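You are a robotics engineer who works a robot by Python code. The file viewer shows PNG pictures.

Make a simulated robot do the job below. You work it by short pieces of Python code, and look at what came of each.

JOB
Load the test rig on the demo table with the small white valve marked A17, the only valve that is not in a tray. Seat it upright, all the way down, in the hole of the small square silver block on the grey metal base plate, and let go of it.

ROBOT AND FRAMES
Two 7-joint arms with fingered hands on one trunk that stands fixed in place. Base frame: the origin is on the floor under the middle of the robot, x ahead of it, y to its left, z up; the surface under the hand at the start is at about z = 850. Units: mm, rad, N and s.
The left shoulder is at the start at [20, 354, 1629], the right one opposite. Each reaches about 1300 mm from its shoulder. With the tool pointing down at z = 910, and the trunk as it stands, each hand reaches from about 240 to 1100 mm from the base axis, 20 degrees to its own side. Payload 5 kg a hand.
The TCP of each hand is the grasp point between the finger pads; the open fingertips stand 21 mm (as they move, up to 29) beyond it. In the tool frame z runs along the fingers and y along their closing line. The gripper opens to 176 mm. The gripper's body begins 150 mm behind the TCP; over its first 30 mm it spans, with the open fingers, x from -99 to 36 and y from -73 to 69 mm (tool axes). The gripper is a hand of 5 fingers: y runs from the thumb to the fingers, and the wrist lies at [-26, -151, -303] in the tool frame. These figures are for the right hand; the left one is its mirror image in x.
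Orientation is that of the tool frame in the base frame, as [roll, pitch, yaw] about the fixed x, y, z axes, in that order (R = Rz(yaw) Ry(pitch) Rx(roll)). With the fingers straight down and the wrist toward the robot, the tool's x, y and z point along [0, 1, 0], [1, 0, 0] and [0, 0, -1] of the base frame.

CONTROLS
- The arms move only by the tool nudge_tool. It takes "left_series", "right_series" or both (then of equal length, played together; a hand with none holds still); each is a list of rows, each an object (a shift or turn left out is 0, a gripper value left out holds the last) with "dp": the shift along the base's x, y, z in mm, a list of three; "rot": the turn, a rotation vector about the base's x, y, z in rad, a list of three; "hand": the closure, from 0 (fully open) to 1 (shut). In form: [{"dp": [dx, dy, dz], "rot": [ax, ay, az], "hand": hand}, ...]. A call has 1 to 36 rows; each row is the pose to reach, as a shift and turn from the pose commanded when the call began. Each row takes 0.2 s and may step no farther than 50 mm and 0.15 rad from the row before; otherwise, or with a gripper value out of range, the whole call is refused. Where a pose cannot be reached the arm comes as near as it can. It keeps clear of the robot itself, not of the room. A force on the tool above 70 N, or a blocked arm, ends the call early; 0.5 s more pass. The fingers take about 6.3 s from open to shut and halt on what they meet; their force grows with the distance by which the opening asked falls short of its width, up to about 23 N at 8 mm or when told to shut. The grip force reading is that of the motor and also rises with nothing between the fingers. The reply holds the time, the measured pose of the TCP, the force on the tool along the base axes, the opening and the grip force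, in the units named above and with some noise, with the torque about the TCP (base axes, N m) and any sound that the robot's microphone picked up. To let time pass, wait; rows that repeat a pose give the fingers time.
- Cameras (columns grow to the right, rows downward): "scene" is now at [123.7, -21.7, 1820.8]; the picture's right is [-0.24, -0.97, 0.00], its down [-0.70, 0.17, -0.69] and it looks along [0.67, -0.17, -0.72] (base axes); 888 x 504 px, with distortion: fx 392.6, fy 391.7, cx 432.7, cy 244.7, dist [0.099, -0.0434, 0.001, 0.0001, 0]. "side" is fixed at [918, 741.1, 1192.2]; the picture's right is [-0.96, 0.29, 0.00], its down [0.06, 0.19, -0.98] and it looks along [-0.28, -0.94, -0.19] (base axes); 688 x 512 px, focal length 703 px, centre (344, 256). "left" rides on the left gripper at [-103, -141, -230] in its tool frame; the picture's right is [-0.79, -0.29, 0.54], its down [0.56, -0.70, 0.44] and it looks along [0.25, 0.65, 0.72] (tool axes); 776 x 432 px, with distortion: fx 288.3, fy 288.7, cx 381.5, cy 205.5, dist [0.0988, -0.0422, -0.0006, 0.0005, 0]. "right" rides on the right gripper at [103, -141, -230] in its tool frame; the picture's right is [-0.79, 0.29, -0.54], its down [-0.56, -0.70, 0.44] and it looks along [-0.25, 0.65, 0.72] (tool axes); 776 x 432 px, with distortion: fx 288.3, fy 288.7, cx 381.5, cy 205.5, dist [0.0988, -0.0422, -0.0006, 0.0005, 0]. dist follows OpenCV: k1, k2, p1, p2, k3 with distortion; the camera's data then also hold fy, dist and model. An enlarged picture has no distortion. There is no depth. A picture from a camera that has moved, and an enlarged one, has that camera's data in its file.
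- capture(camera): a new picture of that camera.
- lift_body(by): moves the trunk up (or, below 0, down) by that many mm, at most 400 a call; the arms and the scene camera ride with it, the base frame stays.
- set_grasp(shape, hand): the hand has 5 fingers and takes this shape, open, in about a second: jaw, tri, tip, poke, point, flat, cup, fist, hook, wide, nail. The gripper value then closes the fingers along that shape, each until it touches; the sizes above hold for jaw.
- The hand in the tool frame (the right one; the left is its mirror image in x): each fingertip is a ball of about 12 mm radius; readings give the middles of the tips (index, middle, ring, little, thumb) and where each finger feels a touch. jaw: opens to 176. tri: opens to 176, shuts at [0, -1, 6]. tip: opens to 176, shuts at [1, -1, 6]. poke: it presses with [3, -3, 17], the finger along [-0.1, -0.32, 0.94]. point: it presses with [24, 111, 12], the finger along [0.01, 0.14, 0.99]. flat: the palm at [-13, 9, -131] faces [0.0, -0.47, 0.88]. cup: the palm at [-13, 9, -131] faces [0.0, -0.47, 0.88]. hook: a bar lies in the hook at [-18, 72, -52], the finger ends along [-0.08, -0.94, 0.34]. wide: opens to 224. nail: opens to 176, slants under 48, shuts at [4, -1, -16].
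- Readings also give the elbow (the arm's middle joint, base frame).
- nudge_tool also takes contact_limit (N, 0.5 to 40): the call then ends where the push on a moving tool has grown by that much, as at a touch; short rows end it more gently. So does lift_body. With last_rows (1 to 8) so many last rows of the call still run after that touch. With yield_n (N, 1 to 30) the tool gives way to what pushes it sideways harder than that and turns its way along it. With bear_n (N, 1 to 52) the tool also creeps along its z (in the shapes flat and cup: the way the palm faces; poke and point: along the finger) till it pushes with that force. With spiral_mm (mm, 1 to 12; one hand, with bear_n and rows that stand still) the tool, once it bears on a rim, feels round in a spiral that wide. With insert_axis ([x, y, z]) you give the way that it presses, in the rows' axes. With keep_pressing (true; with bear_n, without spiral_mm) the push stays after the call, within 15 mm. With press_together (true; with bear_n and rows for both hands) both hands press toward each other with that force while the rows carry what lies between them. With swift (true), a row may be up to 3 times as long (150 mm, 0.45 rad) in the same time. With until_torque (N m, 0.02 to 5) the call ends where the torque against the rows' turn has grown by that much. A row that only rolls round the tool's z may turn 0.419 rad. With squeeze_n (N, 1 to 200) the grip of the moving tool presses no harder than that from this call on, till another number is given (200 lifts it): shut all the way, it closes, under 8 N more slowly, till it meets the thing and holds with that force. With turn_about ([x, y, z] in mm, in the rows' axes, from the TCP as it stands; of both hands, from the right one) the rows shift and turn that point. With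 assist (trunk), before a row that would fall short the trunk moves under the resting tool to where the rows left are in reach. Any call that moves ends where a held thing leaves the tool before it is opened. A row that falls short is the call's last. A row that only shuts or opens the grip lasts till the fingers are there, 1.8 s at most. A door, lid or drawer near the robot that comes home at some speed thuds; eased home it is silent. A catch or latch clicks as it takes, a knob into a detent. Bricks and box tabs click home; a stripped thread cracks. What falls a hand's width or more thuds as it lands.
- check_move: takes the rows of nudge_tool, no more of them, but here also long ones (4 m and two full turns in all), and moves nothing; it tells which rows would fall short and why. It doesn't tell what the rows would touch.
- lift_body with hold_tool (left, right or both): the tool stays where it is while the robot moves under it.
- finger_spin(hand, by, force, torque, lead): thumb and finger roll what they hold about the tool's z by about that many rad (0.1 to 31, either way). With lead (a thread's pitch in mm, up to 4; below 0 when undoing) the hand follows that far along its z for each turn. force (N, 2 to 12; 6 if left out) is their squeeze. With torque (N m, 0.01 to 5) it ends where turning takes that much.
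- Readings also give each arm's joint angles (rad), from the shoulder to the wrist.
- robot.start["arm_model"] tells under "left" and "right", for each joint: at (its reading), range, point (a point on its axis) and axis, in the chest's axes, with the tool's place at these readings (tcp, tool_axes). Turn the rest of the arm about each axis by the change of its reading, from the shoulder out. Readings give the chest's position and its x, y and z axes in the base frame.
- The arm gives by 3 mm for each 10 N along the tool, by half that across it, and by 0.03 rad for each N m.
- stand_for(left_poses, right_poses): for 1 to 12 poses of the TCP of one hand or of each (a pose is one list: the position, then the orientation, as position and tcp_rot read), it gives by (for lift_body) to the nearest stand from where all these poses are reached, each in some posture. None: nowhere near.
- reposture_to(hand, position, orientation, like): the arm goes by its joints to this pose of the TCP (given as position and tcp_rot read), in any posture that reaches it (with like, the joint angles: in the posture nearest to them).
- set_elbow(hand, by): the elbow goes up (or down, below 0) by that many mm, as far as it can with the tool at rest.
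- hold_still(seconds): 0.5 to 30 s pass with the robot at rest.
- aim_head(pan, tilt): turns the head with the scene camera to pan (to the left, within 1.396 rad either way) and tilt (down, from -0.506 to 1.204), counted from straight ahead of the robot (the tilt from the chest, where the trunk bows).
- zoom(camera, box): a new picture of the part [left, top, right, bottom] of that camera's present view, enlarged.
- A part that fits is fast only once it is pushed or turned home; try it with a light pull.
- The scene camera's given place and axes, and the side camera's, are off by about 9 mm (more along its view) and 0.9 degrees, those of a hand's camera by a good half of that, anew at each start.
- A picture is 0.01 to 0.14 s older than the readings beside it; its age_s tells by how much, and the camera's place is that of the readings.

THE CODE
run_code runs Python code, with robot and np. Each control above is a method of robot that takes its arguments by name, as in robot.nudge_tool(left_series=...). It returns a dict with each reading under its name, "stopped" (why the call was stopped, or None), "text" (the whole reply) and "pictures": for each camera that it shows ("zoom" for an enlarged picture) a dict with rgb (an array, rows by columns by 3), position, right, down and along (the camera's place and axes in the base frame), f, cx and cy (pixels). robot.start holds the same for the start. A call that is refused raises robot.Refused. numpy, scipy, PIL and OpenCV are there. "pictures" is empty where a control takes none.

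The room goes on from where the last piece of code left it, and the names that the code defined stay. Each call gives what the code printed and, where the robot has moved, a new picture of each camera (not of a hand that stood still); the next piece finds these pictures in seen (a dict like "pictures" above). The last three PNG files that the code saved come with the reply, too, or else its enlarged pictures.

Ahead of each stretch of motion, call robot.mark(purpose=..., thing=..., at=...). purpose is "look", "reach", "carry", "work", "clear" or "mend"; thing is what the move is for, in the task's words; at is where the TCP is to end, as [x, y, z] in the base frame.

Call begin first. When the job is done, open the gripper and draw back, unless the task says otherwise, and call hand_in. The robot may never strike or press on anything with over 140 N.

Request:
begin()

```text
The code runs in /workdir/runs/start0.
clock: 0.0
left_position: [876.6, 285.5, 1154.0]
left_tcp_rot: [-3.141, 0.001, 1.571]
left_force: [-0.4, -0.2, -0.1]
left_ft_torque: [0.01, 0.0, 0.0]
left_opening: 175.5
left_finger_force: 0.0
left_shape: jaw
left_fingertips: [[-11.2, 99.7, 5.3], [19.1, 100.3, 7.3], [48.1, 101.7, 0.0], [74.6, 98.1, -32.5], [0.3, -101.1, 4.2]]
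left_joint angles: [0.646, 0.333, -0.449, 1.655, 0.295, -1.496, 0.452]
left_elbow: [334.1, 501.8, 1269.4]
right_position: [654.2, -392.6, 1170.7]
right_tcp_rot: [-3.139, 0.003, 1.572]
right_force: [0.1, 0.5, 0.2]
right_ft_torque: [-0.01, 0.01, -0.01]
right_opening: 175.6
right_finger_force: 0.0
right_shape: jaw
right_fingertips: [[10.3, 100.7, 5.6], [-19.2, 100.0, 6.7], [-47.4, 101.9, -0.5], [-75.2, 98.1, -32.2], [-0.4, -101.3, 4.3]]
right_joint angles: [0.202, 0.3, -0.023, 2.227, 0.262, -1.742, 0.201]
right_elbow: [151.1, -499.8, 1171.0]
trunk travel left (down, up): [-786.0, 15.0]
chest position: [22.4, 0.3, 1628.9]
chest axes: [[0.9999, -0.0005, -0.0141], [0.0005, 1.0, 0.0], [0.0141, 0.0, 0.9999]]
head pan, tilt: [-0.243, 0.789]
at 0 s; pictures: scene, right, left, side
```

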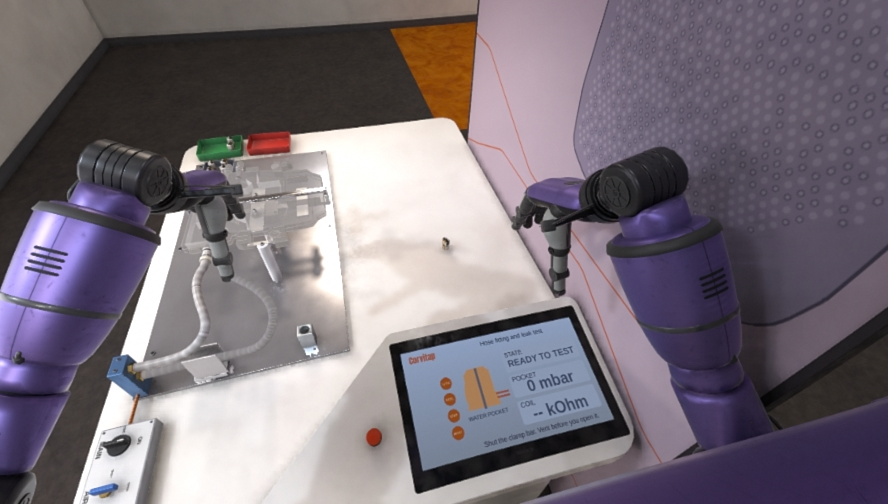

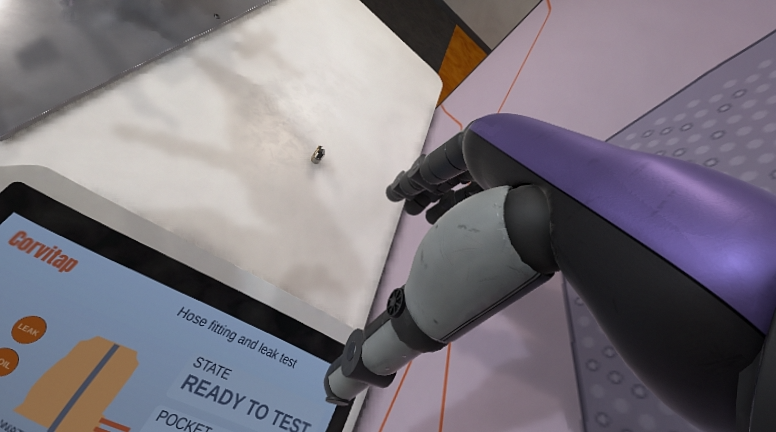

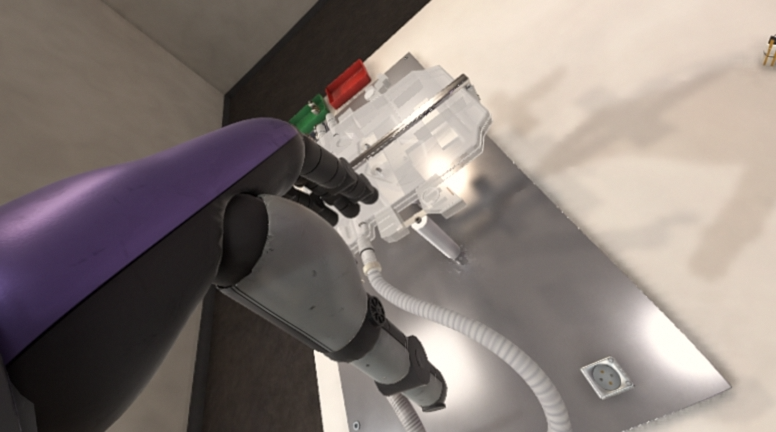

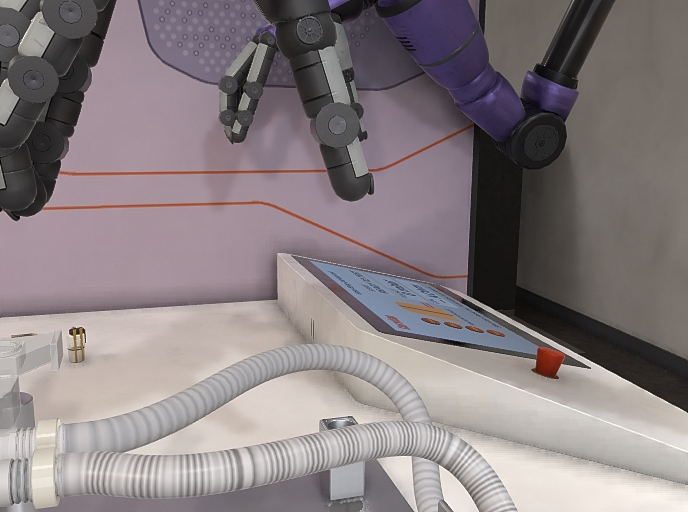

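```python
from PIL import Image
import json
def sv(p,name): Image.fromarray(p['rgb']).save(name)
Z={}
def zm(cam,box,name):
    r=robot.zoom(camera=cam,box=box); p=r['pictures']['zoom']; Z[name]=p; sv(p,name+'.png'); 
    print(name,{k:(np.round(v,4).tolist() if k!='rgb' and not isinstance(v,str) else (v.shape if k=='rgb' else v)) for k,v in p.items()})
    return p
zm('side',[48,315,108,375],'side_v')
zm('right',[294,130,342,178],'right_v')
zm('scene',[421,218,469,266],'scene_v')
print(robot.start.keys())
for c,p in robot.start['pictures'].items(): print(c,{k:v for k,v in p.items() if k!='rgb'})
```

```text
side_v {'position': [918.0, 741.1, 1192.2], 'right': [-0.958, 0.2867, 0.0], 'down': [0.0557, 0.1862, -0.9809], 'along': [-0.2812, -0.9398, -0.1944], 'f': 6002.0, 'cx': 2613.9, 'cy': -503.5, 'age_s': 0.032, 'rgb': (512, 688, 3)}
right_v {'position': [512.6, -289.0, 1401.0], 'right': [0.2874, -0.7902, 0.5411], 'down': [-0.7023, -0.5581, -0.442], 'along': [0.6513, -0.253, -0.7154], 'f': 2642.7, 'cx': 965.1, 'cy': 685.2, 'age_s': 0.029, 'rgb': (436, 776, 3)}
scene_v {'position': [123.7, -21.7, 1820.8], 'right': [-0.2408, -0.9706, 0.0035], 'down': [-0.699, 0.171, -0.6943], 'along': [0.6733, -0.1697, -0.7196], 'f': 4115.8, 'cx': 315.3, 'cy': 280.8, 'age_s': 0.034, 'rgb': (505, 888, 3)}
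dict_keys(['stopped', 'text', 'clock', 'left_position', 'left_tcp_rot', 'left_force', 'left_ft_torque', 'left_opening', 'left_finger_force', 'left_shape', 'left_fingertips', 'left_joint angles', 'left_elbow', 'right_position', 'right_tcp_rot', 'right_force', 'right_ft_torque', 'right_opening', 'right_finger_force', 'right_shape', 'right_fingertips', 'right_joint angles', 'right_elbow', 'trunk travel left (down, up)', 'chest position', 'chest axes', 'head pan, tilt', 'pictures', 'arm_model'])
scene {'position': array([ 123.7,  -21.7, 1820.8]), 'right': array([-0.2408, -0.9706,  0.0035]), 'down': array([-0.699 ,  0.171 , -0.6943]), 'along': array([ 0.6733, -0.1697, -0.7196]), 'f': 392.6, 'cx': 432.7, 'cy': 244.7, 'fy': 391.7, 'dist': array([ 0.099 , -0.0434,  0.001 ,  0.0001,  0.    ]), 'model': 'radial', 'age_s': 0.034}
right {'position': array([ 512.6, -289. , 1401. ]), 'right': array([ 0.2874, -0.7902,  0.5411]), 'down': array([-0.7023, -0.5581, -0.442 ]), 'along': array([ 0.6513, -0.253 , -0.7154]), 'f': 288.3, 'cx': 381.5, 'cy': 205.5, 'fy': 288.7, 'dist': array([ 0.0988, -0.0422, -0.0006,  0.0005,  0.    ]), 'model': 'radial', 'age_s': 0.029}
left {'position': array([ 734.6,  182.8, 1385.6]), 'right': array([-0.2869, -0.7908, -0.5406]), 'down': array([-0.7029,  0.5572, -0.4421]), 'along': array([ 0.6509,  0.2532, -0.7158]), 'f': 288.3, 'cx': 381.5, 'cy': 205.5, 'fy': 288.7, 'dist': array([ 0.0988, -0.0422, -0.0006,  0.0005,  0.    ]), 'model': 'radial', 'age_s': 0.055}
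side {'position': array([ 918. ,  741.1, 1192.2]), 'right': array([-0.958 ,  0.2867,  0.    ]), 'down': array([ 0.0557,  0.1862, -0.9809]), 'along': array([-0.2812, -0.9398, -0.1944]), 'f': 703.4, 'cx': 344.0, 'cy': 256.0, 'age_s': 0.032}
at 0 s; pictures: side_v.png, right_v.png, scene_v.png
```

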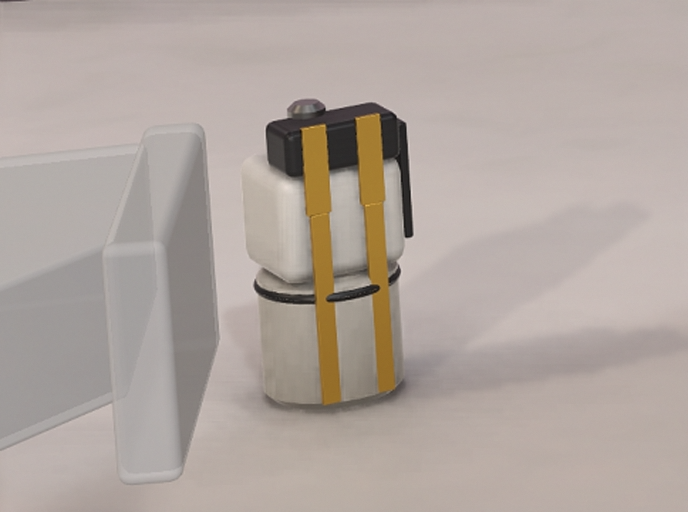

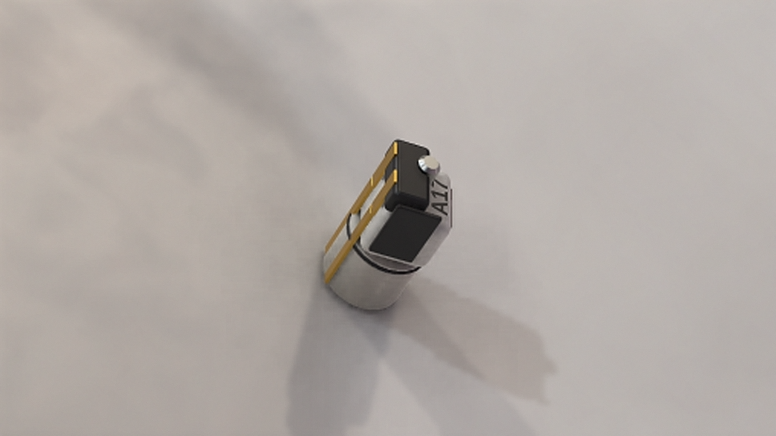

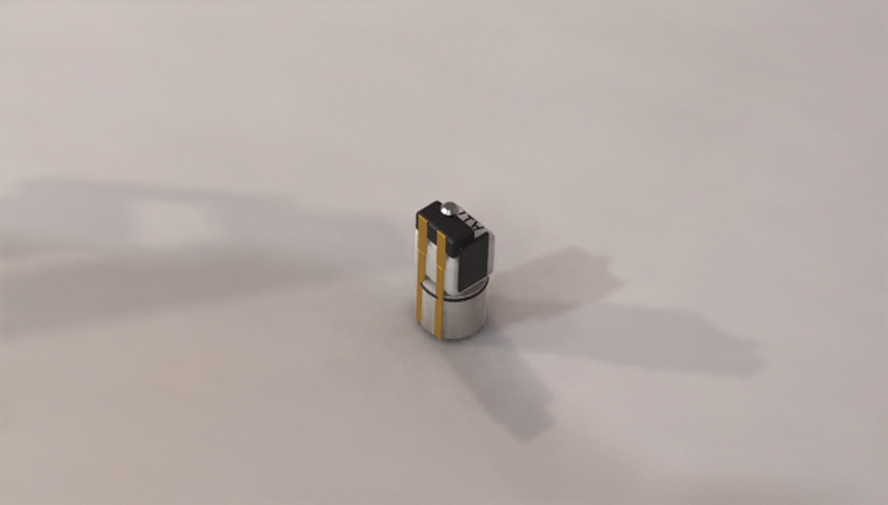

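```python
zm('side',[295,405,395,511],'side_b')
zm('left',[575,345,641,411],'left_b')
zm('scene',[283,316,331,364],'scene_b')
```

```text
side_b {'position': [918.0, 741.1, 1192.2], 'right': [-0.958, 0.2867, 0.0], 'down': [0.0557, 0.1862, -0.9809], 'along': [-0.2812, -0.9398, -0.1944], 'f': 3397.3, 'cx': 339.2, 'cy': -719.7, 'age_s': 0.032, 'rgb': (512, 688, 3)}
left_b {'position': [734.6, 182.8, 1385.6], 'right': [-0.2869, -0.7908, -0.5406], 'down': [-0.7029, 0.5572, -0.4421], 'along': [0.6509, 0.2532, -0.7158], 'f': 2003.1, 'cx': -1103.4, 'cy': -918.2, 'age_s': 0.055, 'rgb': (436, 776, 3)}
scene_b {'position': [123.7, -21.7, 1820.8], 'right': [-0.2408, -0.9706, 0.0035], 'down': [-0.699, 0.171, -0.6943], 'along': [0.6733, -0.1697, -0.7196], 'f': 4178.2, 'cx': 1761.0, 'cy': -748.2, 'age_s': 0.034, 'rgb': (505, 888, 3)}
at 0 s; pictures: side_b.png, left_b.png, scene_b.png
```

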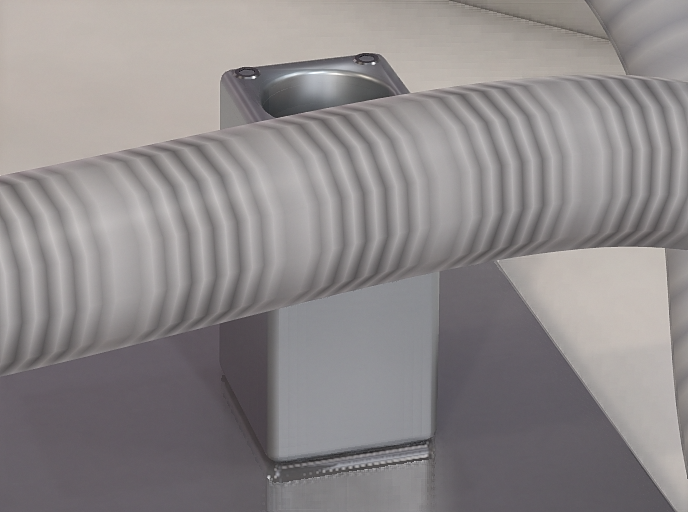

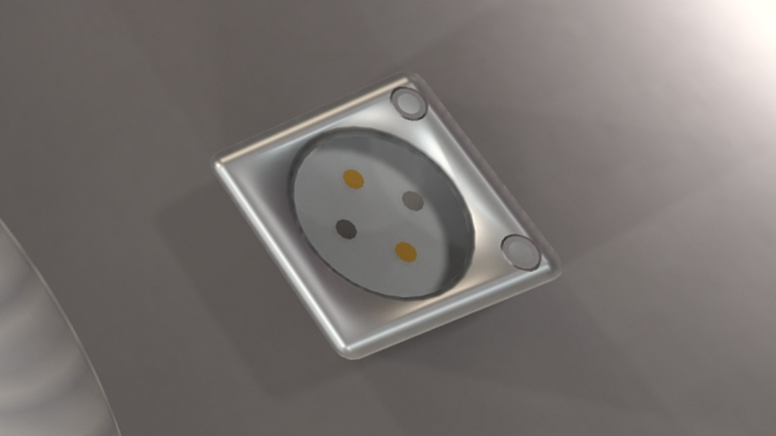

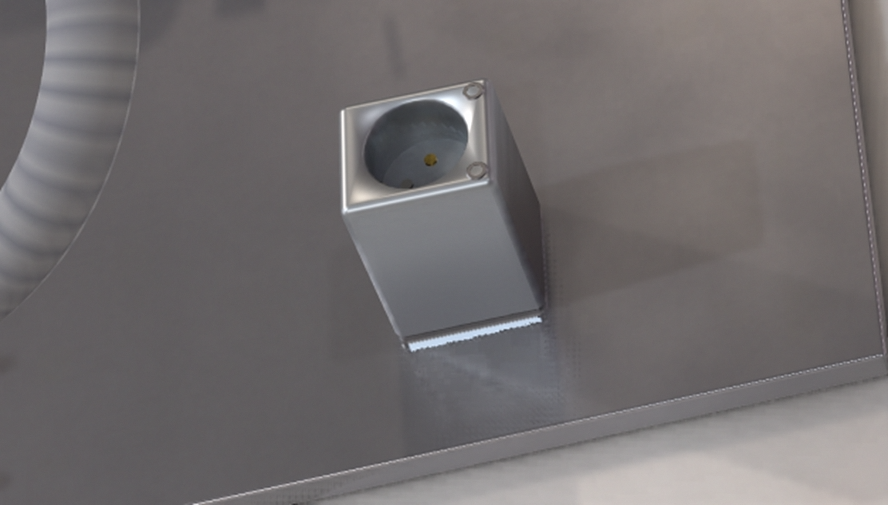

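```python
def ray(p,u,v):
    d=np.array(p['right'])*(u-p['cx'])/p['f']+np.array(p['down'])*(v-p['cy'])/p['f']+np.array(p['along'])
    return np.array(p['position'],float),d/np.linalg.norm(d)
def tri(obs):
    A=np.zeros((3,3));b=np.zeros(3);rs=[]
    for n,u,v in obs:
        o,d=ray(Z[n],u,v);M=np.eye(3)-np.outer(d,d);A+=M;b+=M@o;rs.append((o,M))
    x=np.linalg.solve(A,b)
    return np.round(x,1),[np.round(M@(x-o),1).tolist() for o,M in rs]
def onz(n,u,v,z):
    o,d=ray(Z[n],u,v);return o+d*(z-o[2])/d[2]
print(tri([('side_b',246,72),('left_b',408,103),('scene_b',474,91)]))
print(tri([('side_b',366,58),('left_b',520,251),('scene_b',477,170)]))
print(tri([('side_b',328,96),('left_b',381,213),('scene_b',416,144)]))
print(tri([('side_v',306,103),('right_v',431,163),('scene_v',450,207)]))
zm('left',[740,25,776,75],'left_v')
zm('scene',[185,120,305,180],'scene_t')
zm('scene',[230,200,480,400],'scene_w')
```

```text
(array([761.4, 156. , 917.3]), [[0.1, 0.5, -1.0], [0.4, -6.2, 0.3], [-0.5, 5.7, 0.7]])
(array([737.7, 156. , 917.3]), [[0.3, 0.3, -0.9], [0.4, -6.0, 0.3], [-0.7, 5.7, 0.6]])
(array([749.3, 170.5, 917.3]), [[-0.0, 0.5, -0.9], [0.5, -6.1, 0.1], [-0.5, 5.6, 0.8]])
(array([1008.3, -282.7,  900.8]), [[-1.8, -0.2, -0.0], [-0.3, -5.2, -0.4], [2.1, 5.3, 0.5]])
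left_v {'position': [734.6, 182.8, 1385.6], 'right': [-0.2869, -0.7908, -0.5406], 'down': [-0.7029, 0.5572, -0.4421], 'along': [0.6509, 0.2532, -0.7158], 'f': 2351.2, 'cx': -2582.1, 'cy': 1443.5, 'age_s': 0.055, 'rgb': (436, 776, 3)}
scene_t {'position': [123.7, -21.7, 1820.8], 'right': [-0.2408, -0.9706, 0.0035], 'down': [-0.699, 0.171, -0.6943], 'along': [0.6733, -0.1697, -0.7196], 'f': 3046.4, 'cx': 1862.1, 'cy': 973.3, 'age_s': 0.034, 'rgb': (505, 888, 3)}
scene_w {'position': [123.7, -21.7, 1820.8], 'right': [-0.2408, -0.9706, 0.0035], 'down': [-0.699, 0.171, -0.6943], 'along': [0.6733, -0.1697, -0.7196], 'f': 1001.5, 'cx': 636.5, 'cy': 113.9, 'age_s': 0.034, 'rgb': (505, 888, 3)}
at 0 s; pictures: left_v.png, scene_t.png, scene_w.png
```

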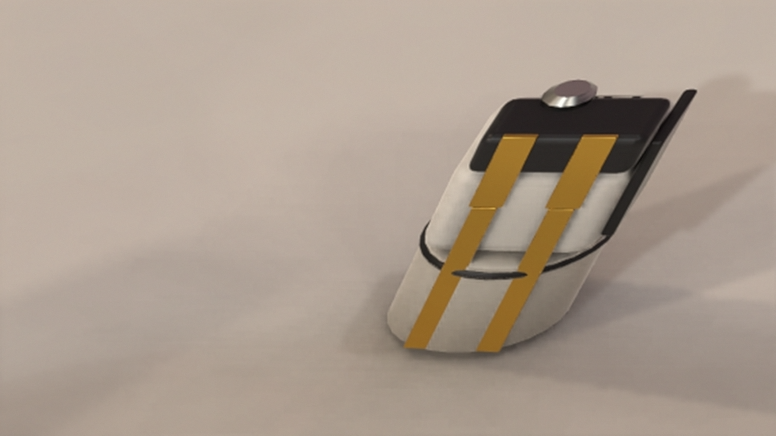

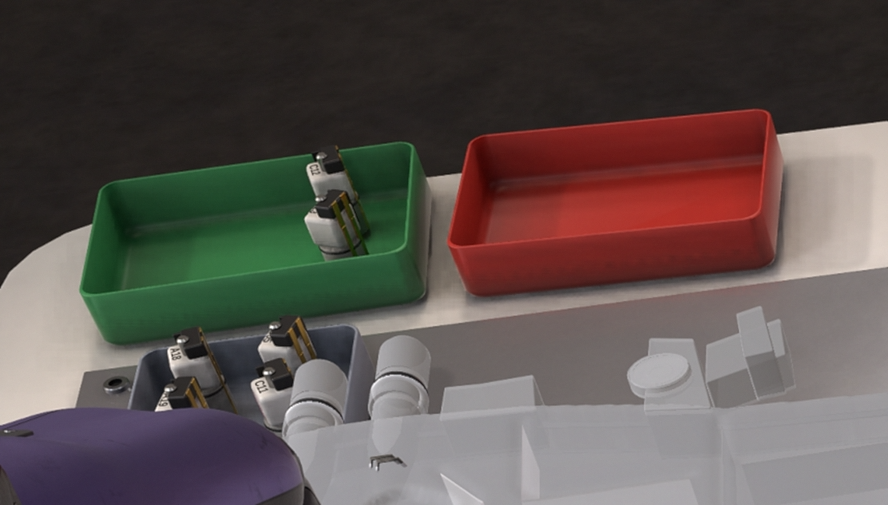

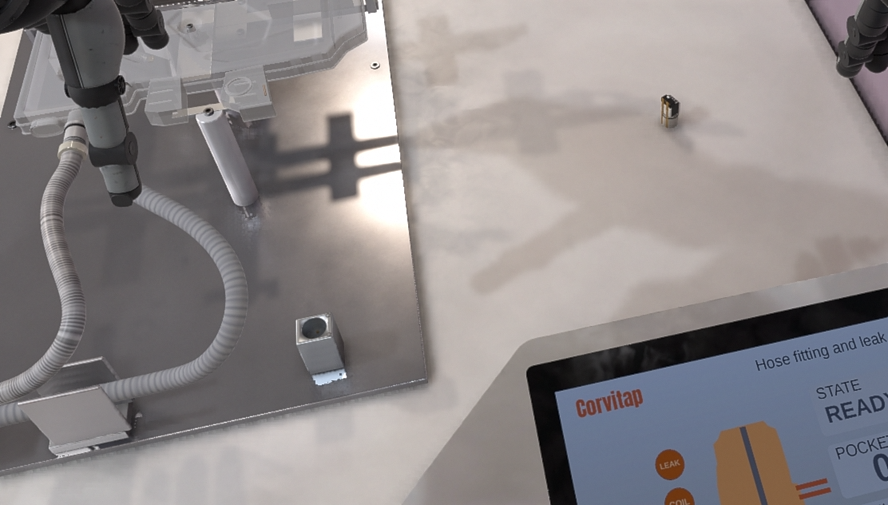

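```python
zm('scene',[535,255,583,303],'scene_rthumb')
zm('scene',[202,243,250,291],'scene_lthumb')
zm('side',[300,100,400,210],'side_lthumb')
print(tri([('left_b',353,179),('scene_b',431,159)]),tri([('left_b',381,213),('scene_b',416,144)]))
a=tri([('side_v',314,127),('left_v',521,136),('right_v',395,148),('scene_v',423,217)]);b=tri([('side_v',368,115),('left_v',601,136),('right_v',395,176),('scene_v',442,233)])
print(a,b,np.degrees(np.arctan2(*(a[0]-b[0])[[1,0]])))
print(robot.start['arm_model']['right'])
```

```text
scene_rthumb {'position': [123.7, -21.7, 1820.8], 'right': [-0.2408, -0.9706, 0.0035], 'down': [-0.699, 0.171, -0.6943], 'along': [0.6733, -0.1697, -0.7196], 'f': 4150.2, 'cx': -875.7, 'cy': -107.4, 'age_s': 0.034, 'rgb': (505, 888, 3)}
scene_lthumb {'position': [123.7, -21.7, 1820.8], 'right': [-0.2408, -0.9706, 0.0035], 'down': [-0.699, 0.171, -0.6943], 'along': [0.6733, -0.1697, -0.7196], 'f': 4199.5, 'cx': 2602.5, 'cy': 18.7, 'age_s': 0.034, 'rgb': (505, 888, 3)}
side_lthumb {'position': [918.0, 741.1, 1192.2], 'right': [-0.958, 0.2867, 0.0], 'down': [0.0557, 0.1862, -0.9809], 'along': [-0.2812, -0.9398, -0.1944], 'f': 3273.8, 'cx': 316.1, 'cy': 726.1, 'age_s': 0.032, 'rgb': (512, 688, 3)}
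(array([757.3, 171.2, 894.9]), [[1.9, -5.6, 0.1], [-1.9, 5.6, -0.1]]) (array([750.7, 171.1, 912.3]), [[1.8, -5.4, 0.1], [-1.8, 5.4, -0.1]])
(array([1007.4, -272.8,  898.6]), [[-0.9, 0.1, -0.8], [-0.7, -1.7, 1.2], [-0.2, -4.7, -0.4], [1.8, 6.2, -0.0]]) (array([ 999.3, -276.8,  898.7]), [[-0.9, 0.2, -0.9], [-0.7, -1.7, 1.2], [-0.2, -4.6, -0.4], [1.9, 6.2, 0.1]]) 26.28141102132011
{'at': [0.20263, 0.30055, -0.02199, 2.22774, 0.26215, -1.74219, 0.20089], 'range': [[-1.15192, 2.96706], [-0.40143, 2.56563], [-2.56563, 2.56563], [0.03491, 2.51327], [-2.86234, 2.86234], [-2.00713, 2.00713], [-3.00197, 3.00197]], 'point': [[-3.5, -268.4, 0.4], [-3.5, -354.2, 0.4], [27.3, -398.5, -139.3], [135.1, -501.2, -457.6], [258.7, -480.2, -371.6], [461.9, -418.4, -141.3], [496.1, -418.4, -184.3]], 'axis': [[0.0, -1.0, 0.0], [-0.9765, 0.0, -0.2154], [0.2058, -0.296, -0.9328], [-0.0423, -0.955, 0.2937], [0.6485, 0.1974, 0.7352], [0.1561, -0.9798, 0.1254], [0.6235, -0.0007, -0.7818]], 'slides': [False, False, False, False, False, False, False], 'tcp': [620.8, -392.4, -439.7], 'tool_axes': [[-0.0001, 1.0, -0.0009], [0.9996, 0.0001, 0.0274], [0.0274, -0.0009, -0.9996]]}
at 0 s; pictures: scene_rthumb.png, scene_lthumb.png, side_lthumb.png
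```

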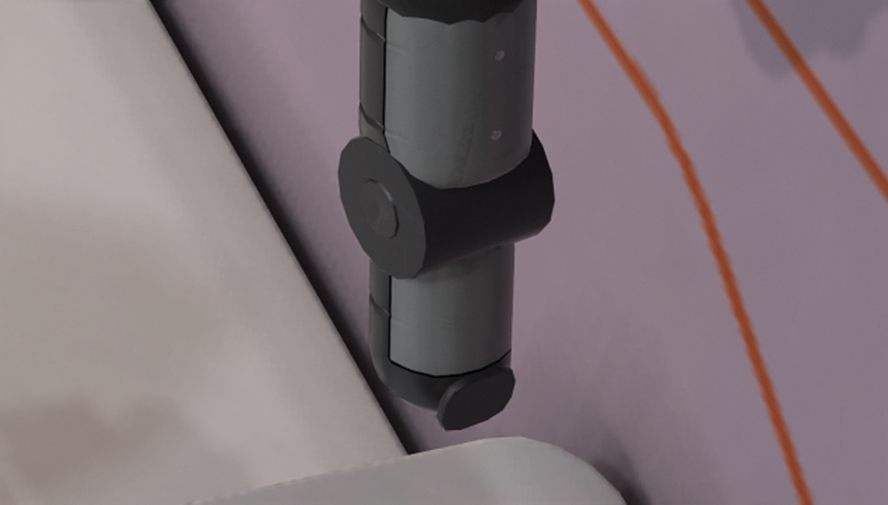

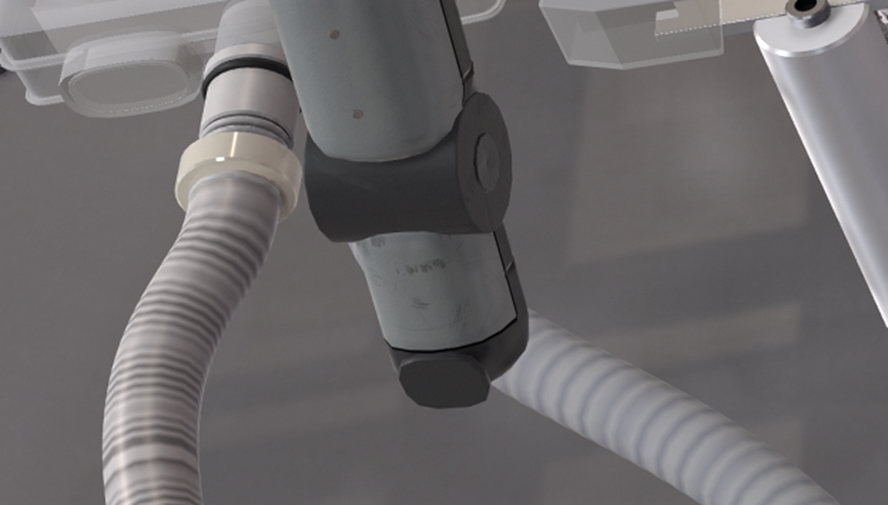

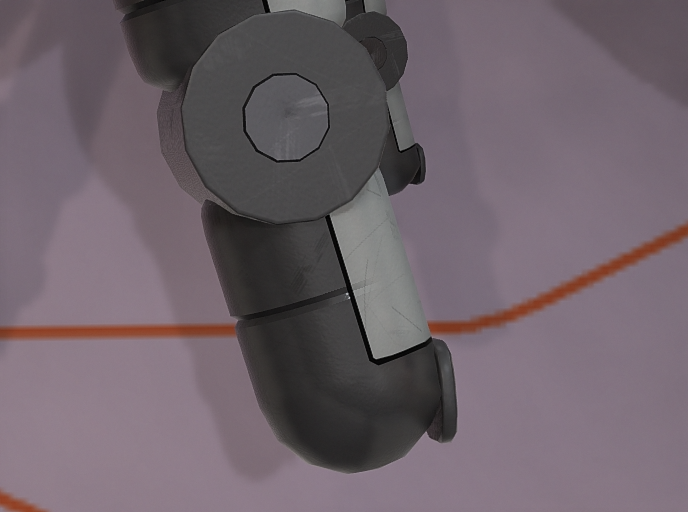

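```python
zm('right',[305,345,385,425],'right_rthumb')
zm('left',[390,350,470,430],'left_lthumb')
zm('right',[370,155,450,235],'right_rindex')
```

```text
right_rthumb {'position': [512.6, -289.0, 1401.0], 'right': [0.2874, -0.7902, 0.5411], 'down': [-0.7023, -0.5581, -0.442], 'along': [0.6513, -0.253, -0.7154], 'f': 1679.5, 'cx': 595.8, 'cy': -792.5, 'age_s': 0.029, 'rgb': (436, 776, 3)}
left_lthumb {'position': [734.6, 182.8, 1385.6], 'right': [-0.2869, -0.7908, -0.5406], 'down': [-0.7029, 0.5572, -0.4421], 'along': [0.6509, 0.2532, -0.7158], 'f': 1677.2, 'cx': 114.1, 'cy': -817.6, 'age_s': 0.055, 'rgb': (436, 776, 3)}
right_rindex {'position': [512.6, -289.0, 1401.0], 'right': [0.2874, -0.7902, 0.5411], 'down': [-0.7023, -0.5581, -0.442], 'along': [0.6513, -0.253, -0.7154], 'f': 1576.4, 'cx': 233.3, 'cy': 274.8, 'age_s': 0.029, 'rgb': (436, 776, 3)}
at 0 s; pictures: right_rthumb.png, left_lthumb.png, right_rindex.png
```

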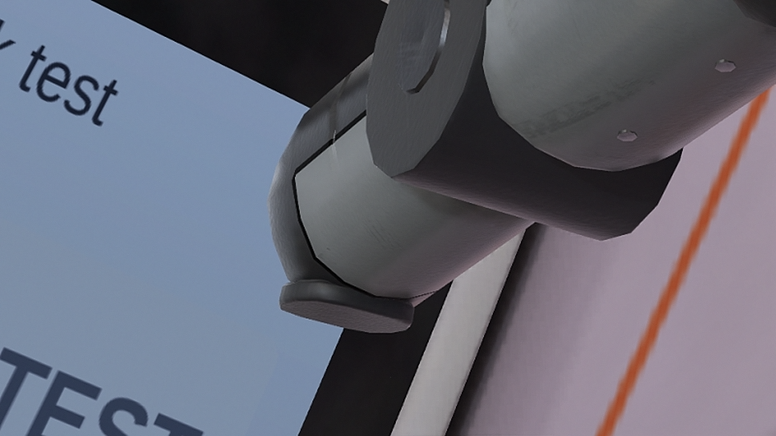

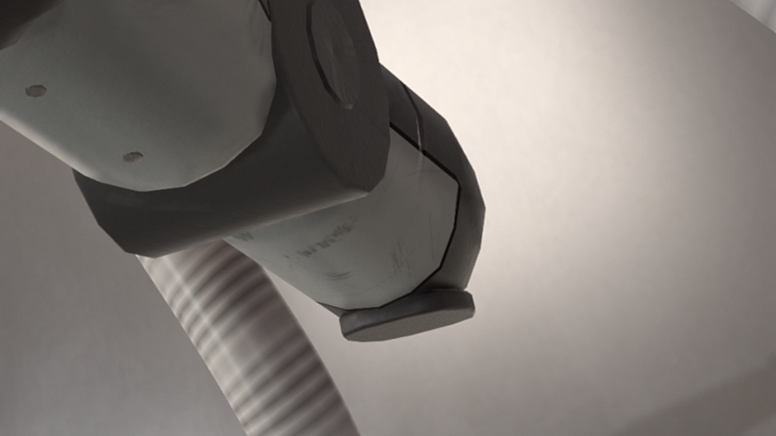

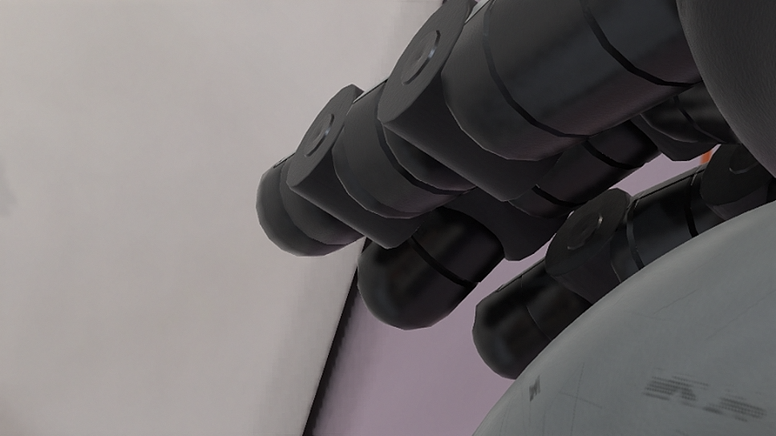

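```python
from scipy.spatial.transform import Rotation as Ro
from scipy.optimize import least_squares
S=robot.start
def TR(r,h): return np.array(r[h+'_position'],float),Ro.from_euler('xyz',r[h+'_tcp_rot']).as_matrix()
def tipw(r,h,i):
    p,R=TR(r,h);return p+R@np.array(r[h+'_fingertips'][i])
CAMS=['scene','side','left','right']
CAL={c:np.zeros(6) for c in CAMS}
def campose(n,cal=None):
    cal=cal or CAL
    p=Z[n];c=cal[n.split('_')[0]]
    R=np.array([p['right'],p['down'],p['along']],float).T
    return np.array(p['position'],float)+R@c[:3],R@Ro.from_rotvec(c[3:]).as_matrix()
def proj(n,X,cal=None):
    o,R=campose(n,cal);q=(np.asarray(X,float)-o)@R;p=Z[n]
    return np.stack([p['cx']+p['f']*q[...,0]/q[...,2],p['cy']+p['f']*q[...,1]/q[...,2]],-1)
def mmpp(n,X):
    o,R=campose(n);return ((np.asarray(X)-o)@R)[2]/Z[n]['f']
def ray2(n,u,v):
    o,R=campose(n);p=Z[n];d=R@np.array([(u-p['cx'])/p['f'],(v-p['cy'])/p['f'],1]);return o,d/np.linalg.norm(d)
def onz2(n,u,v,z):
    o,d=ray2(n,u,v);return o+d*(z-o[2])/d[2]
def tri2(obs):
    A=np.zeros((3,3));b=np.zeros(3);rs=[]
    for n,u,v in obs:
        o,d=ray2(n,u,v);M=np.eye(3)-np.outer(d,d);A+=M;b+=M@o;rs.append((o,M))
    x=np.linalg.solve(A,b)
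    return np.round(x,1),[round(float(np.linalg.norm(M@(x-o))),1) for o,M in rs]
PTS={
 'sc1':[('side_b',246,72),('left_b',408,103),('scene_b',474,91)],
 'sc2':[('side_b',366,58),('left_b',520,251),('scene_b',477,170)],
 'hole':[('side_b',328,96),('left_b',381,213),('scene_b',416,144)],
 'pin':[('left_b',353,179),('scene_b',431,159)],
 'knob':[('side_v',306,103),('right_v',431,163),('scene_v',450,207),('left_v',573,88)],
 's1':[('side_v',314,127),('left_v',521,136),('right_v',395,148),('scene_v',423,217)],
 's2':[('side_v',368,115),('left_v',601,136),('right_v',395,176),('scene_v',442,233)],
 'b1':[('side_v',332,404),('left_v',415,348),('scene_v',419,322)],
 'b2':[('side_v',386,391),('left_v',488,351),('right_v',327,280),('scene_v',438,338)],
 'ln':[('scene_lthumb',444,383),('side_lthumb',450,391),('left_lthumb',409,324)],
 'rn':[('scene_rthumb',478,398),('side_lthumb',422,164),('right_rthumb',345,316)],
}
KNOWN=[('side_lthumb',352,388,tipw(S,'left',4),0.7),
 ('right_rindex',310,205,tipw(S,'right',0),1.0),('right_rindex',413,276,tipw(S,'right',1),1.0)]
pl,Rl=TR(S,'left');pr,Rr=TR(S,'right')
def ba(verbose=True):
    names=list(PTS)
    x0=np.concatenate([np.zeros(24),[-115,4.5]]+[tri(PTS[k])[0] for k in names])
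    def res(x):
        cal={c:x[6*i:6*i+6]*np.array([1,1,1,.001,.001,.001]) for i,c in enumerate(CAMS)}
        r=[]
        for i,c in enumerate(CAMS):
            s=1 if i<2 else .55
            r+=list(x[6*i:6*i+6]/(s*np.array([4.5,4.5,7,9,9,9])))
        P={k:x[26+3*j:29+3*j] for j,k in enumerate(names)}
        for k in names:
            for n,u,v in PTS[k]: r+=list((proj(n,P[k],cal)-[u,v])*mmpp(n,P[k])/0.6)
        for n,u,v,X,s in KNOWN: r+=list((proj(n,X,cal)-[u,v])*mmpp(n,X)/s)
        nl=np.array([0,x[24],x[25]])
        r+=list((P['ln']-(pl+Rl@nl))/.7)+list((P['rn']-(pr+Rr@nl))/.7)+[(x[24]+115.5)/1.5,(x[25]-4.5)/1.5]
        return np.array(r)
    s=least_squares(res,x0);x=s.x
    cov=np.linalg.inv(s.jac.T@s.jac);sd=np.sqrt(np.diag(cov))
    for i,c in enumerate(CAMS):
        CAL[c]=x[6*i:6*i+6]*np.array([1,1,1,.001,.001,.001]);print(c,np.round(x[6*i:6*i+6],1))
    P={k:x[26+3*j:29+3*j] for j,k in enumerate(names)}
    print('cost',s.cost,'nail',x[24:26])
    for j,k in enumerate(names): print(k,np.round(P[k],1),np.round(sd[26+3*j:29+3*j],1),tri2(PTS[k])[1])
    for n,u,v,X,_ in KNOWN: print(n,np.round((proj(n,X)-[u,v])*mmpp(n,X),1))
    return P
P=ba()
```

```text
scene [-1.7 -0.2 -4.4 -0.4 -7.   4.4]
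side [ 0.3 -0.4  0.6  3.5  1.6 -9.8]
left [ 1.3 -1.   1.  -3.2  2.2  0.2]
right [-3.8  2.  -3.7 -0.3  3.   9.6]
cost 8.794936307633222 nail [-115.77404088    4.52899345]
sc1 [759.8 160.8 923.3] [0.9 0.9 1.4] [0.0, 0.1, 0.1]
sc2 [736.3 160.8 923.3] [0.9 0.9 1.3] [0.2, 0.2, 0.1]
hole [747.7 175.1 923.3] [0.9 0.9 1.3] [0.1, 0.0, 0.2]
pin [754.  175.3 906.3] [1.1 0.9 1.8] [0.0, 0.0]
knob [1006.2 -276.8  902.5] [1.6 1.2 1.8] [0.1, 0.1, 0.1, 0.0]
s1 [1004.6 -267.5  901.2] [1.6 1.2 1.8] [0.2, 0.2, 0.2, 0.4]
s2 [ 996.5 -271.5  901.2] [1.5 1.2 1.8] [0.0, 0.2, 0.2, 0.3]
b1 [1004.5 -267.   853.8] [1.6 1.3 2. ] [0.0, 0.1, 0.1]
b2 [ 996.4 -271.3  853.7] [1.6 1.3 1.9] [0.2, 0.2, 0.2, 0.2]
ln [ 760.5  285.6 1149.4] [0.8 0.7 0.8] [0.1, 0.1, 0.2]
rn [ 538.6 -393.2 1166.6] [0.9 0.6 1. ] [0.2, 0.2, 0.3]
side_lthumb [0.1 0.1]
right_rindex [ 0.8 -0.3]
right_rindex [-0.5  0.9]
at 0 s; pictures: none, as the robot has not moved
```

```python
import cv2
def Rz(a): return Ro.from_rotvec([0,0,a]).as_matrix()
def circ(c,r,R=np.eye(3)): t=np.linspace(0,2*np.pi,49);return np.array(c)+(R@np.stack([r*np.cos(t),r*np.sin(t),0*t])).T
def box(c,R,x0,x1,y0,y1,z0,z1):
    L=[]
    sq=[(x0,y0),(x1,y0),(x1,y1),(x0,y1),(x0,y0)]
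    for z in (z0,z1): L.append(np.array([c+R@np.array([x,y,z]) for x,y in sq]))
    for x,y in sq[:4]: L.append(np.array([c+R@np.array([x,y,z]) for z in (z0,z1)]))
    return L
def valve(c,R):
    c=np.array(c,float)
    return [circ(c,11,R),circ(c+R@[0,0,19],11,R),circ(c+R@[0,0,48.7],2,R)]+box(c,R,-10,10,-9,9,21,39)+box(c,R,-9.5,9.5,0,9,39,47.5)
def draw(n,lines,col=(0,255,0),sc=1):
    im=Z[n]['rgb'].copy()
    if sc!=1: im=cv2.resize(im,None,fx=sc,fy=sc,interpolation=cv2.INTER_CUBIC)
    for L in lines: cv2.polylines(im,[np.round(proj(n,L)*sc*16).astype(np.int32)],False,col,1,cv2.LINE_AA,4)
    return im
V0=np.array([1005.5,-277.0,853.7]);yv=np.radians(26.5)
def crop(n,lines,X,w=180,sc=2):
    im=draw(n,lines,sc=sc);u,v=(proj(n,X)*sc).astype(int);w*=sc
    im=np.pad(im,((w,w),(w,w),(0,0)));return cv2.resize(im[v:v+2*w,u:u+2*w],(560,560),interpolation=cv2.INTER_AREA)
ims=[crop(n,valve(V0,Rz(yv)),V0+[0,0,24],w) for n,w in [('side_v',180),('left_v',180),('right_v',110),('scene_v',90)]]
Image.fromarray(np.vstack([np.hstack(ims[:2]),np.hstack(ims[2:])])).save('ov.png')
H=P['hole'].copy()
bl=[circ(H,12),circ(H-[0,0,18],12)]+box(H,np.eye(3),-16,16,-18,18,-62,0)
ims=[crop(n,bl,H-[0,0,d],w) for n,w,d in [('side_b',230,28),('left_b',200,0),('scene_b',150,20)]]
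Image.fromarray(np.hstack(ims)).save('ob.png')
```

```text
at 0 s; pictures: ov.png, ob.png
```

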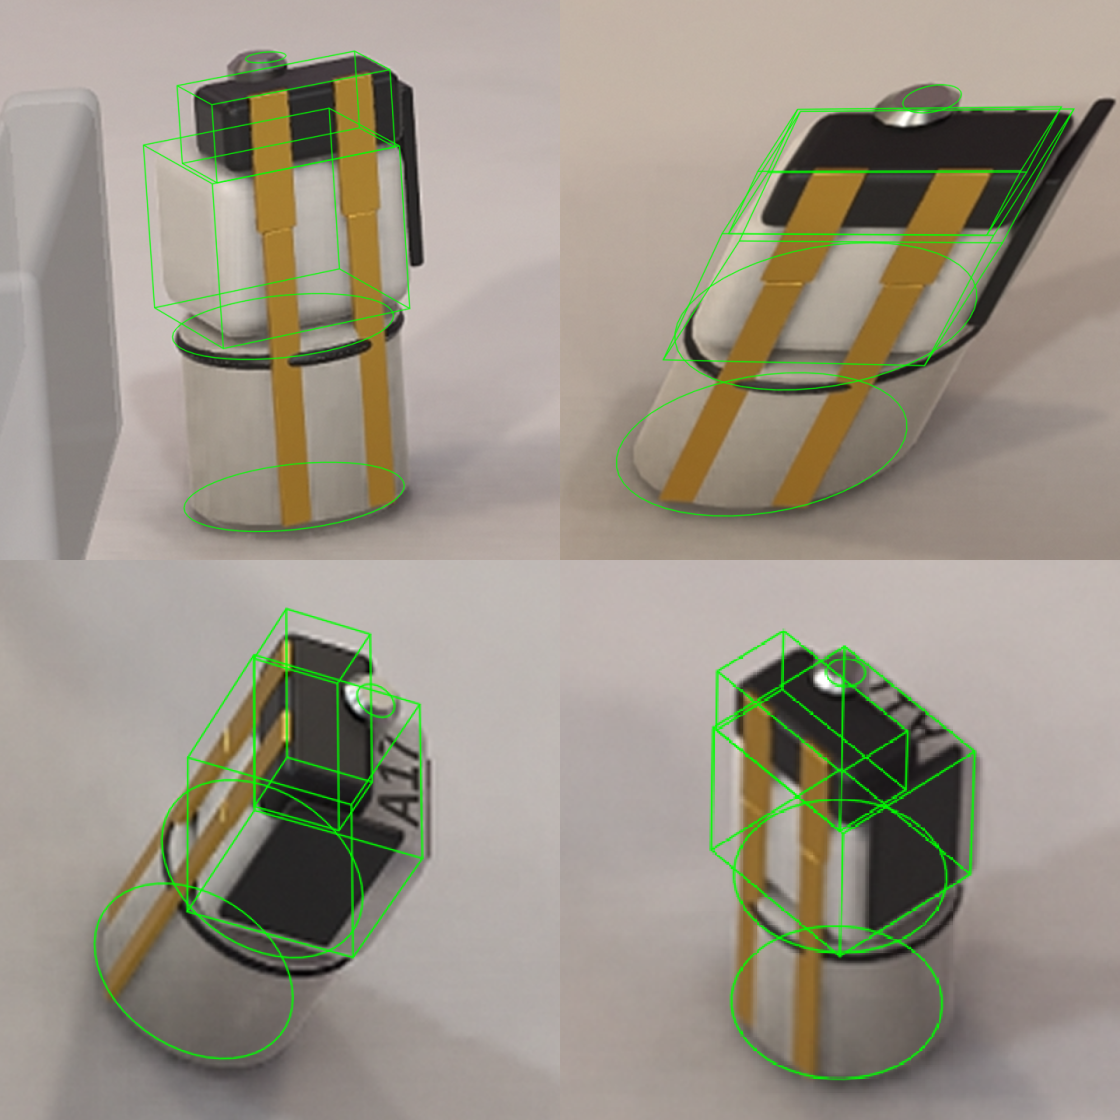

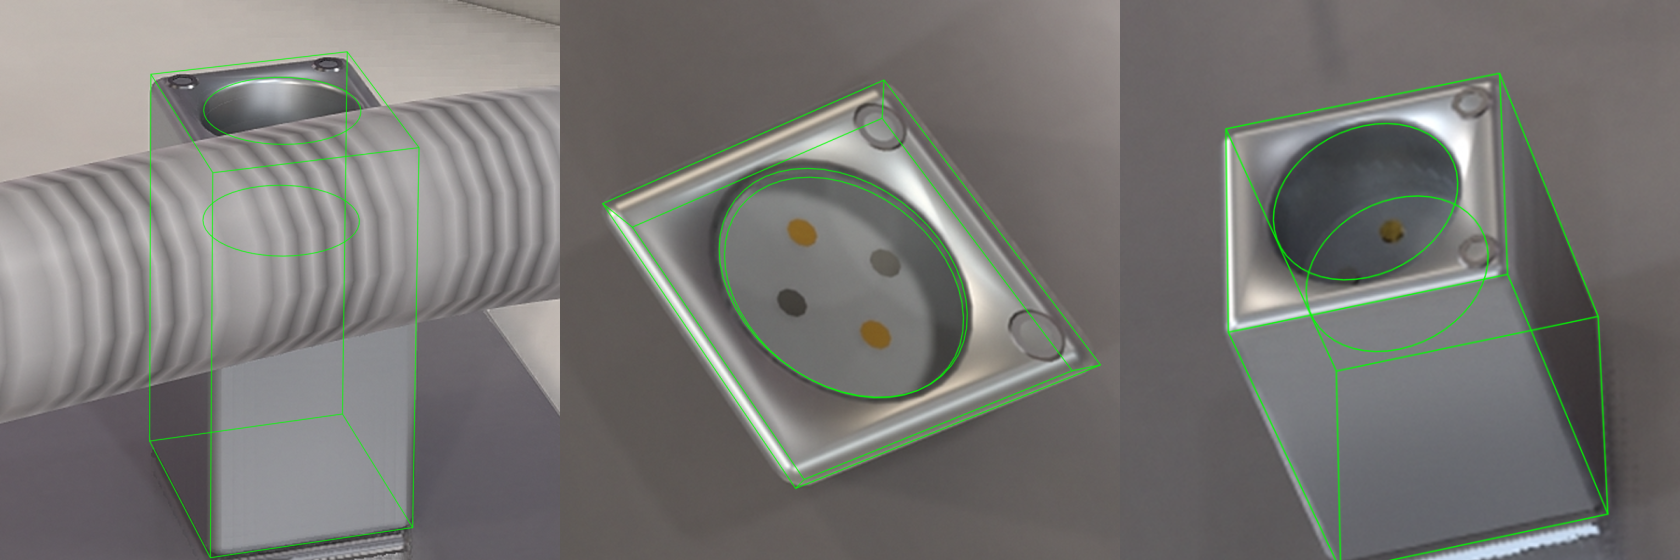

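```python
V0=np.array([1005.3,-278.0,853.7])
def Rdown(yaw): return Rz(yaw)@np.array([[0,1,0],[1,0,0],[0,0,-1.]]).T
def eul(R): return Ro.from_matrix(R).as_euler('xyz').tolist()
def rawray(p,u,v):
    K=np.array([[p['f'],0,p['cx']],[0,p.get('fy',p['f']),p['cy']],[0,0,1]])
    x,y=cv2.undistortPoints(np.array([[[u,v]]],float),K,np.array(p.get('dist',np.zeros(5))))[0,0]
    return np.array(p['position']),np.array(p['right'])*x+np.array(p['down'])*y+np.array(p['along'])
sp=S['pictures']['scene']
for u,v,z in [(468,140,0),(697,442,0),(455,121,853),(550,290,853)]:
    o,d=rawray(sp,u,v);print(np.round(o+d*(z-o[2])/d[2]))
Z['side_0']=S['pictures']['side']
print('post',onz2('scene_w',207,113,960))
Rg=Rdown(yv)
rv=Ro.from_matrix(Rg@Rr.T).as_rotvec()
def row(p,R,p0=pr,R0=Rr): return {'dp':(np.array(p)-p0).tolist(),'rot':Ro.from_matrix(R@R0.T).as_rotvec().tolist()}
rows=[row([1005,-278,950],Rg),row([1005,-278,893],Rg),row([1005,-278,950],Rg),row([880,-50,1010],Rg),row([748,175,1000],Rg),row([748,175,945],Rg),row([748,175,1050],Rg)]
print(robot.check_move(right_series=rows)['text'])
print(robot.stand_for(right_poses=[[1005,-278,893]+eul(Rg),[748,175,945]+eul(Rg)])['text'])
```

```text
[ 2974. -1049.     0.]
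[  440. -1255.     0.]
[1817. -557.  853.]
[ 757. -552.  853.]
post [1058.30642623  285.9577275   960.        ]
every row is in reach
right fingertips at the last pose, as now bent (base frame): [[832.0, 230.0, 1045.0], [845.0, 203.0, 1044.0], [859.0, 177.0, 1051.0], [868.0, 152.0, 1083.0], [657.0, 130.0, 1046.0]]
by: -500.0
at 0 s; pictures: scene, side
```

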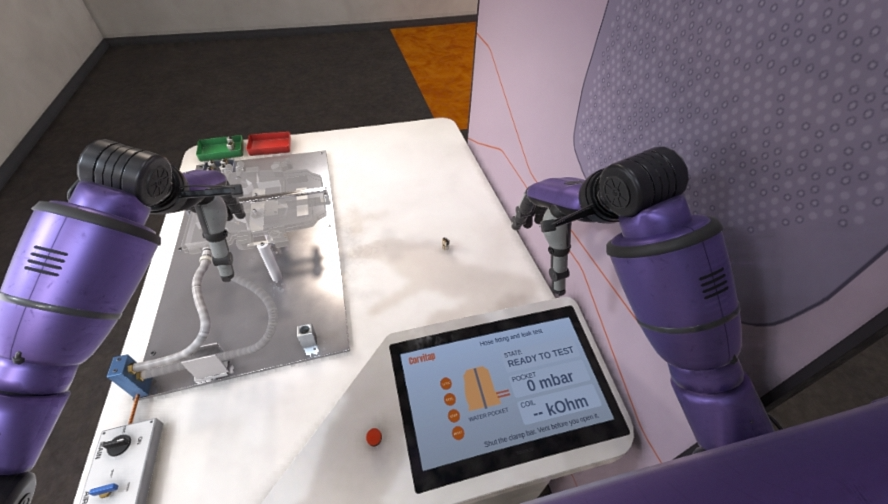

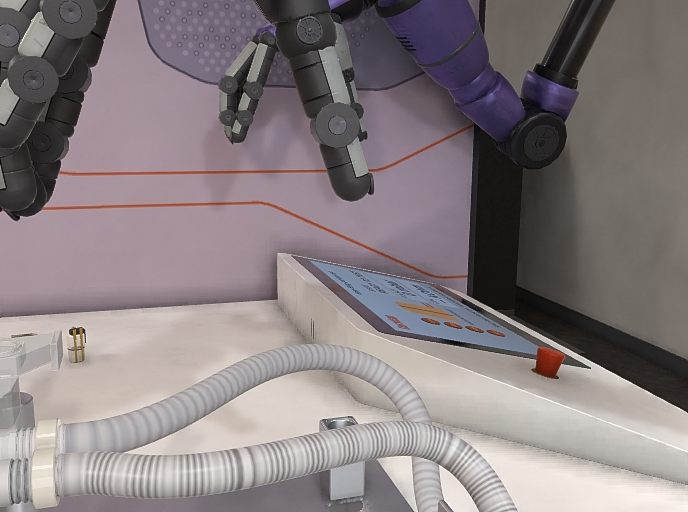

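```python
for p in ([1005,-278,893],[990,-278,893],[970,-278,893],[1005,-278,950],[1030,-278,893],[748,175,945],[748,175,1000]):
    print(p,robot.stand_for(right_poses=[p+eul(Rg)])['text'],'|',robot.check_move(right_series=[row(p,Rg)])['text'].split('\n')[0])
print(robot.check_move(right_series=[row([1060,-278,893],Rg)])['text'])
AM=S['arm_model']['right']
def fk(q,AM=AM,cp=np.array(S['chest position']),cR=np.array(S['chest axes']).T):
    R=np.eye(3);t=np.zeros(3);pts=[]
    for qi,a,pt,ax in zip(q,AM['at'],AM['point'],AM['axis']):
        pt=np.array(pt);pts.append(cp+cR@(R@pt+t))
        Ri=Ro.from_rotvec(np.array(ax)/np.linalg.norm(ax)*(qi-a)).as_matrix()
        t=t+R@(pt-Ri@pt);R=R@Ri
    return cp+cR@(R@np.array(AM['tcp'])+t),cR@R@np.array(AM['tool_axes']).T,np.array(pts)
def ik(p,R,q0,**k):
    lo,hi=np.array(AM['range']).T
    def f(q):
        a,B,_=fk(q,**k);return np.concatenate([a-p,300*Ro.from_matrix(B@R.T).as_rotvec(),1.0*(q-q0)])
    s=least_squares(f,np.clip(q0,lo+1e-4,hi-1e-4),bounds=(lo,hi));return s.x,np.linalg.norm(s.fun[:6])
q=np.array(AM['at'])
for p in ([800,-340,1100],[1005,-278,950],[1005,-278,893],[880,-50,1010],[748,175,1000],[748,175,945]):
    q,e=ik(np.array(p),Rg,q);print(p,np.round(q,2),round(e,1),np.round(fk(q)[2][[3,5]]).tolist())
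```

```text
[1005, -278, 893] by: -600.0 | every row is in reach
[990, -278, 893] by: -500.0 | every row is in reach
[970, -278, 893] by: -500.0 | every row is in reach
[1005, -278, 950] by: -400.0 | every row is in reach
[1030, -278, 893] by: -600.0 | right hand would fall short: row 1 (row 1: the arm is stretched; short by 23.0 mm and 0.017 rad; the last pose is in reach with the trunk moved by -50.0 mm; with assist the robot looks for a place from which the rows are in reach)
[748, 175, 945] by: -200.0 | every row is in reach
[748, 175, 1000] by: -200.0 | every row is in reach
right hand would fall short: row 1 (row 1: the arm is stretched; short by 49.0 mm and 0.035 rad; the last pose is in reach with the trunk moved by -150.0 mm; with assist the robot looks for a place from which the rows are in reach)
right fingertips at the last pose, as now bent (base frame): [[1144.0, -223.0, 888.0], [1157.0, -250.0, 887.0], [1171.0, -276.0, 894.0], [1180.0, -301.0, 926.0], [969.0, -323.0, 889.0]]
[800, -340, 1100] [ 0.45  0.27 -0.11  1.67  0.52 -1.46 -0.27] 0.0 [[260.0, -483.0, 1210.0], [677.0, -431.0, 1403.0]]
[1005, -278, 950] [ 0.89  0.06 -0.17  0.57  0.5  -0.88 -0.56] 0.0 [[429.0, -380.0, 1343.0], [882.0, -369.0, 1253.0]]
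[1005, -278, 893] [ 1.03  0.02 -0.11  0.15  0.59 -0.64 -0.77] 2.6 [[466.0, -361.0, 1404.0], [878.0, -368.0, 1196.0]]
[880, -50, 1010] [ 0.58 -0.16 -0.23  1.21  0.11 -1.18 -0.2 ] 0.0 [[318.0, -265.0, 1238.0], [757.0, -141.0, 1313.0]]
[748, 175, 1000] [ 0.42 -0.39 -0.44  1.27 -0.19 -1.17  0.07] 0.0 [[233.0, -149.0, 1226.0], [625.0, 84.0, 1303.0]]
[748, 175, 945] [ 0.41 -0.38 -0.44  1.18 -0.19 -1.06  0.08] 0.0 [[230.0, -155.0, 1222.0], [625.0, 84.0, 1248.0]]
at 0 s; pictures: scene, side
```

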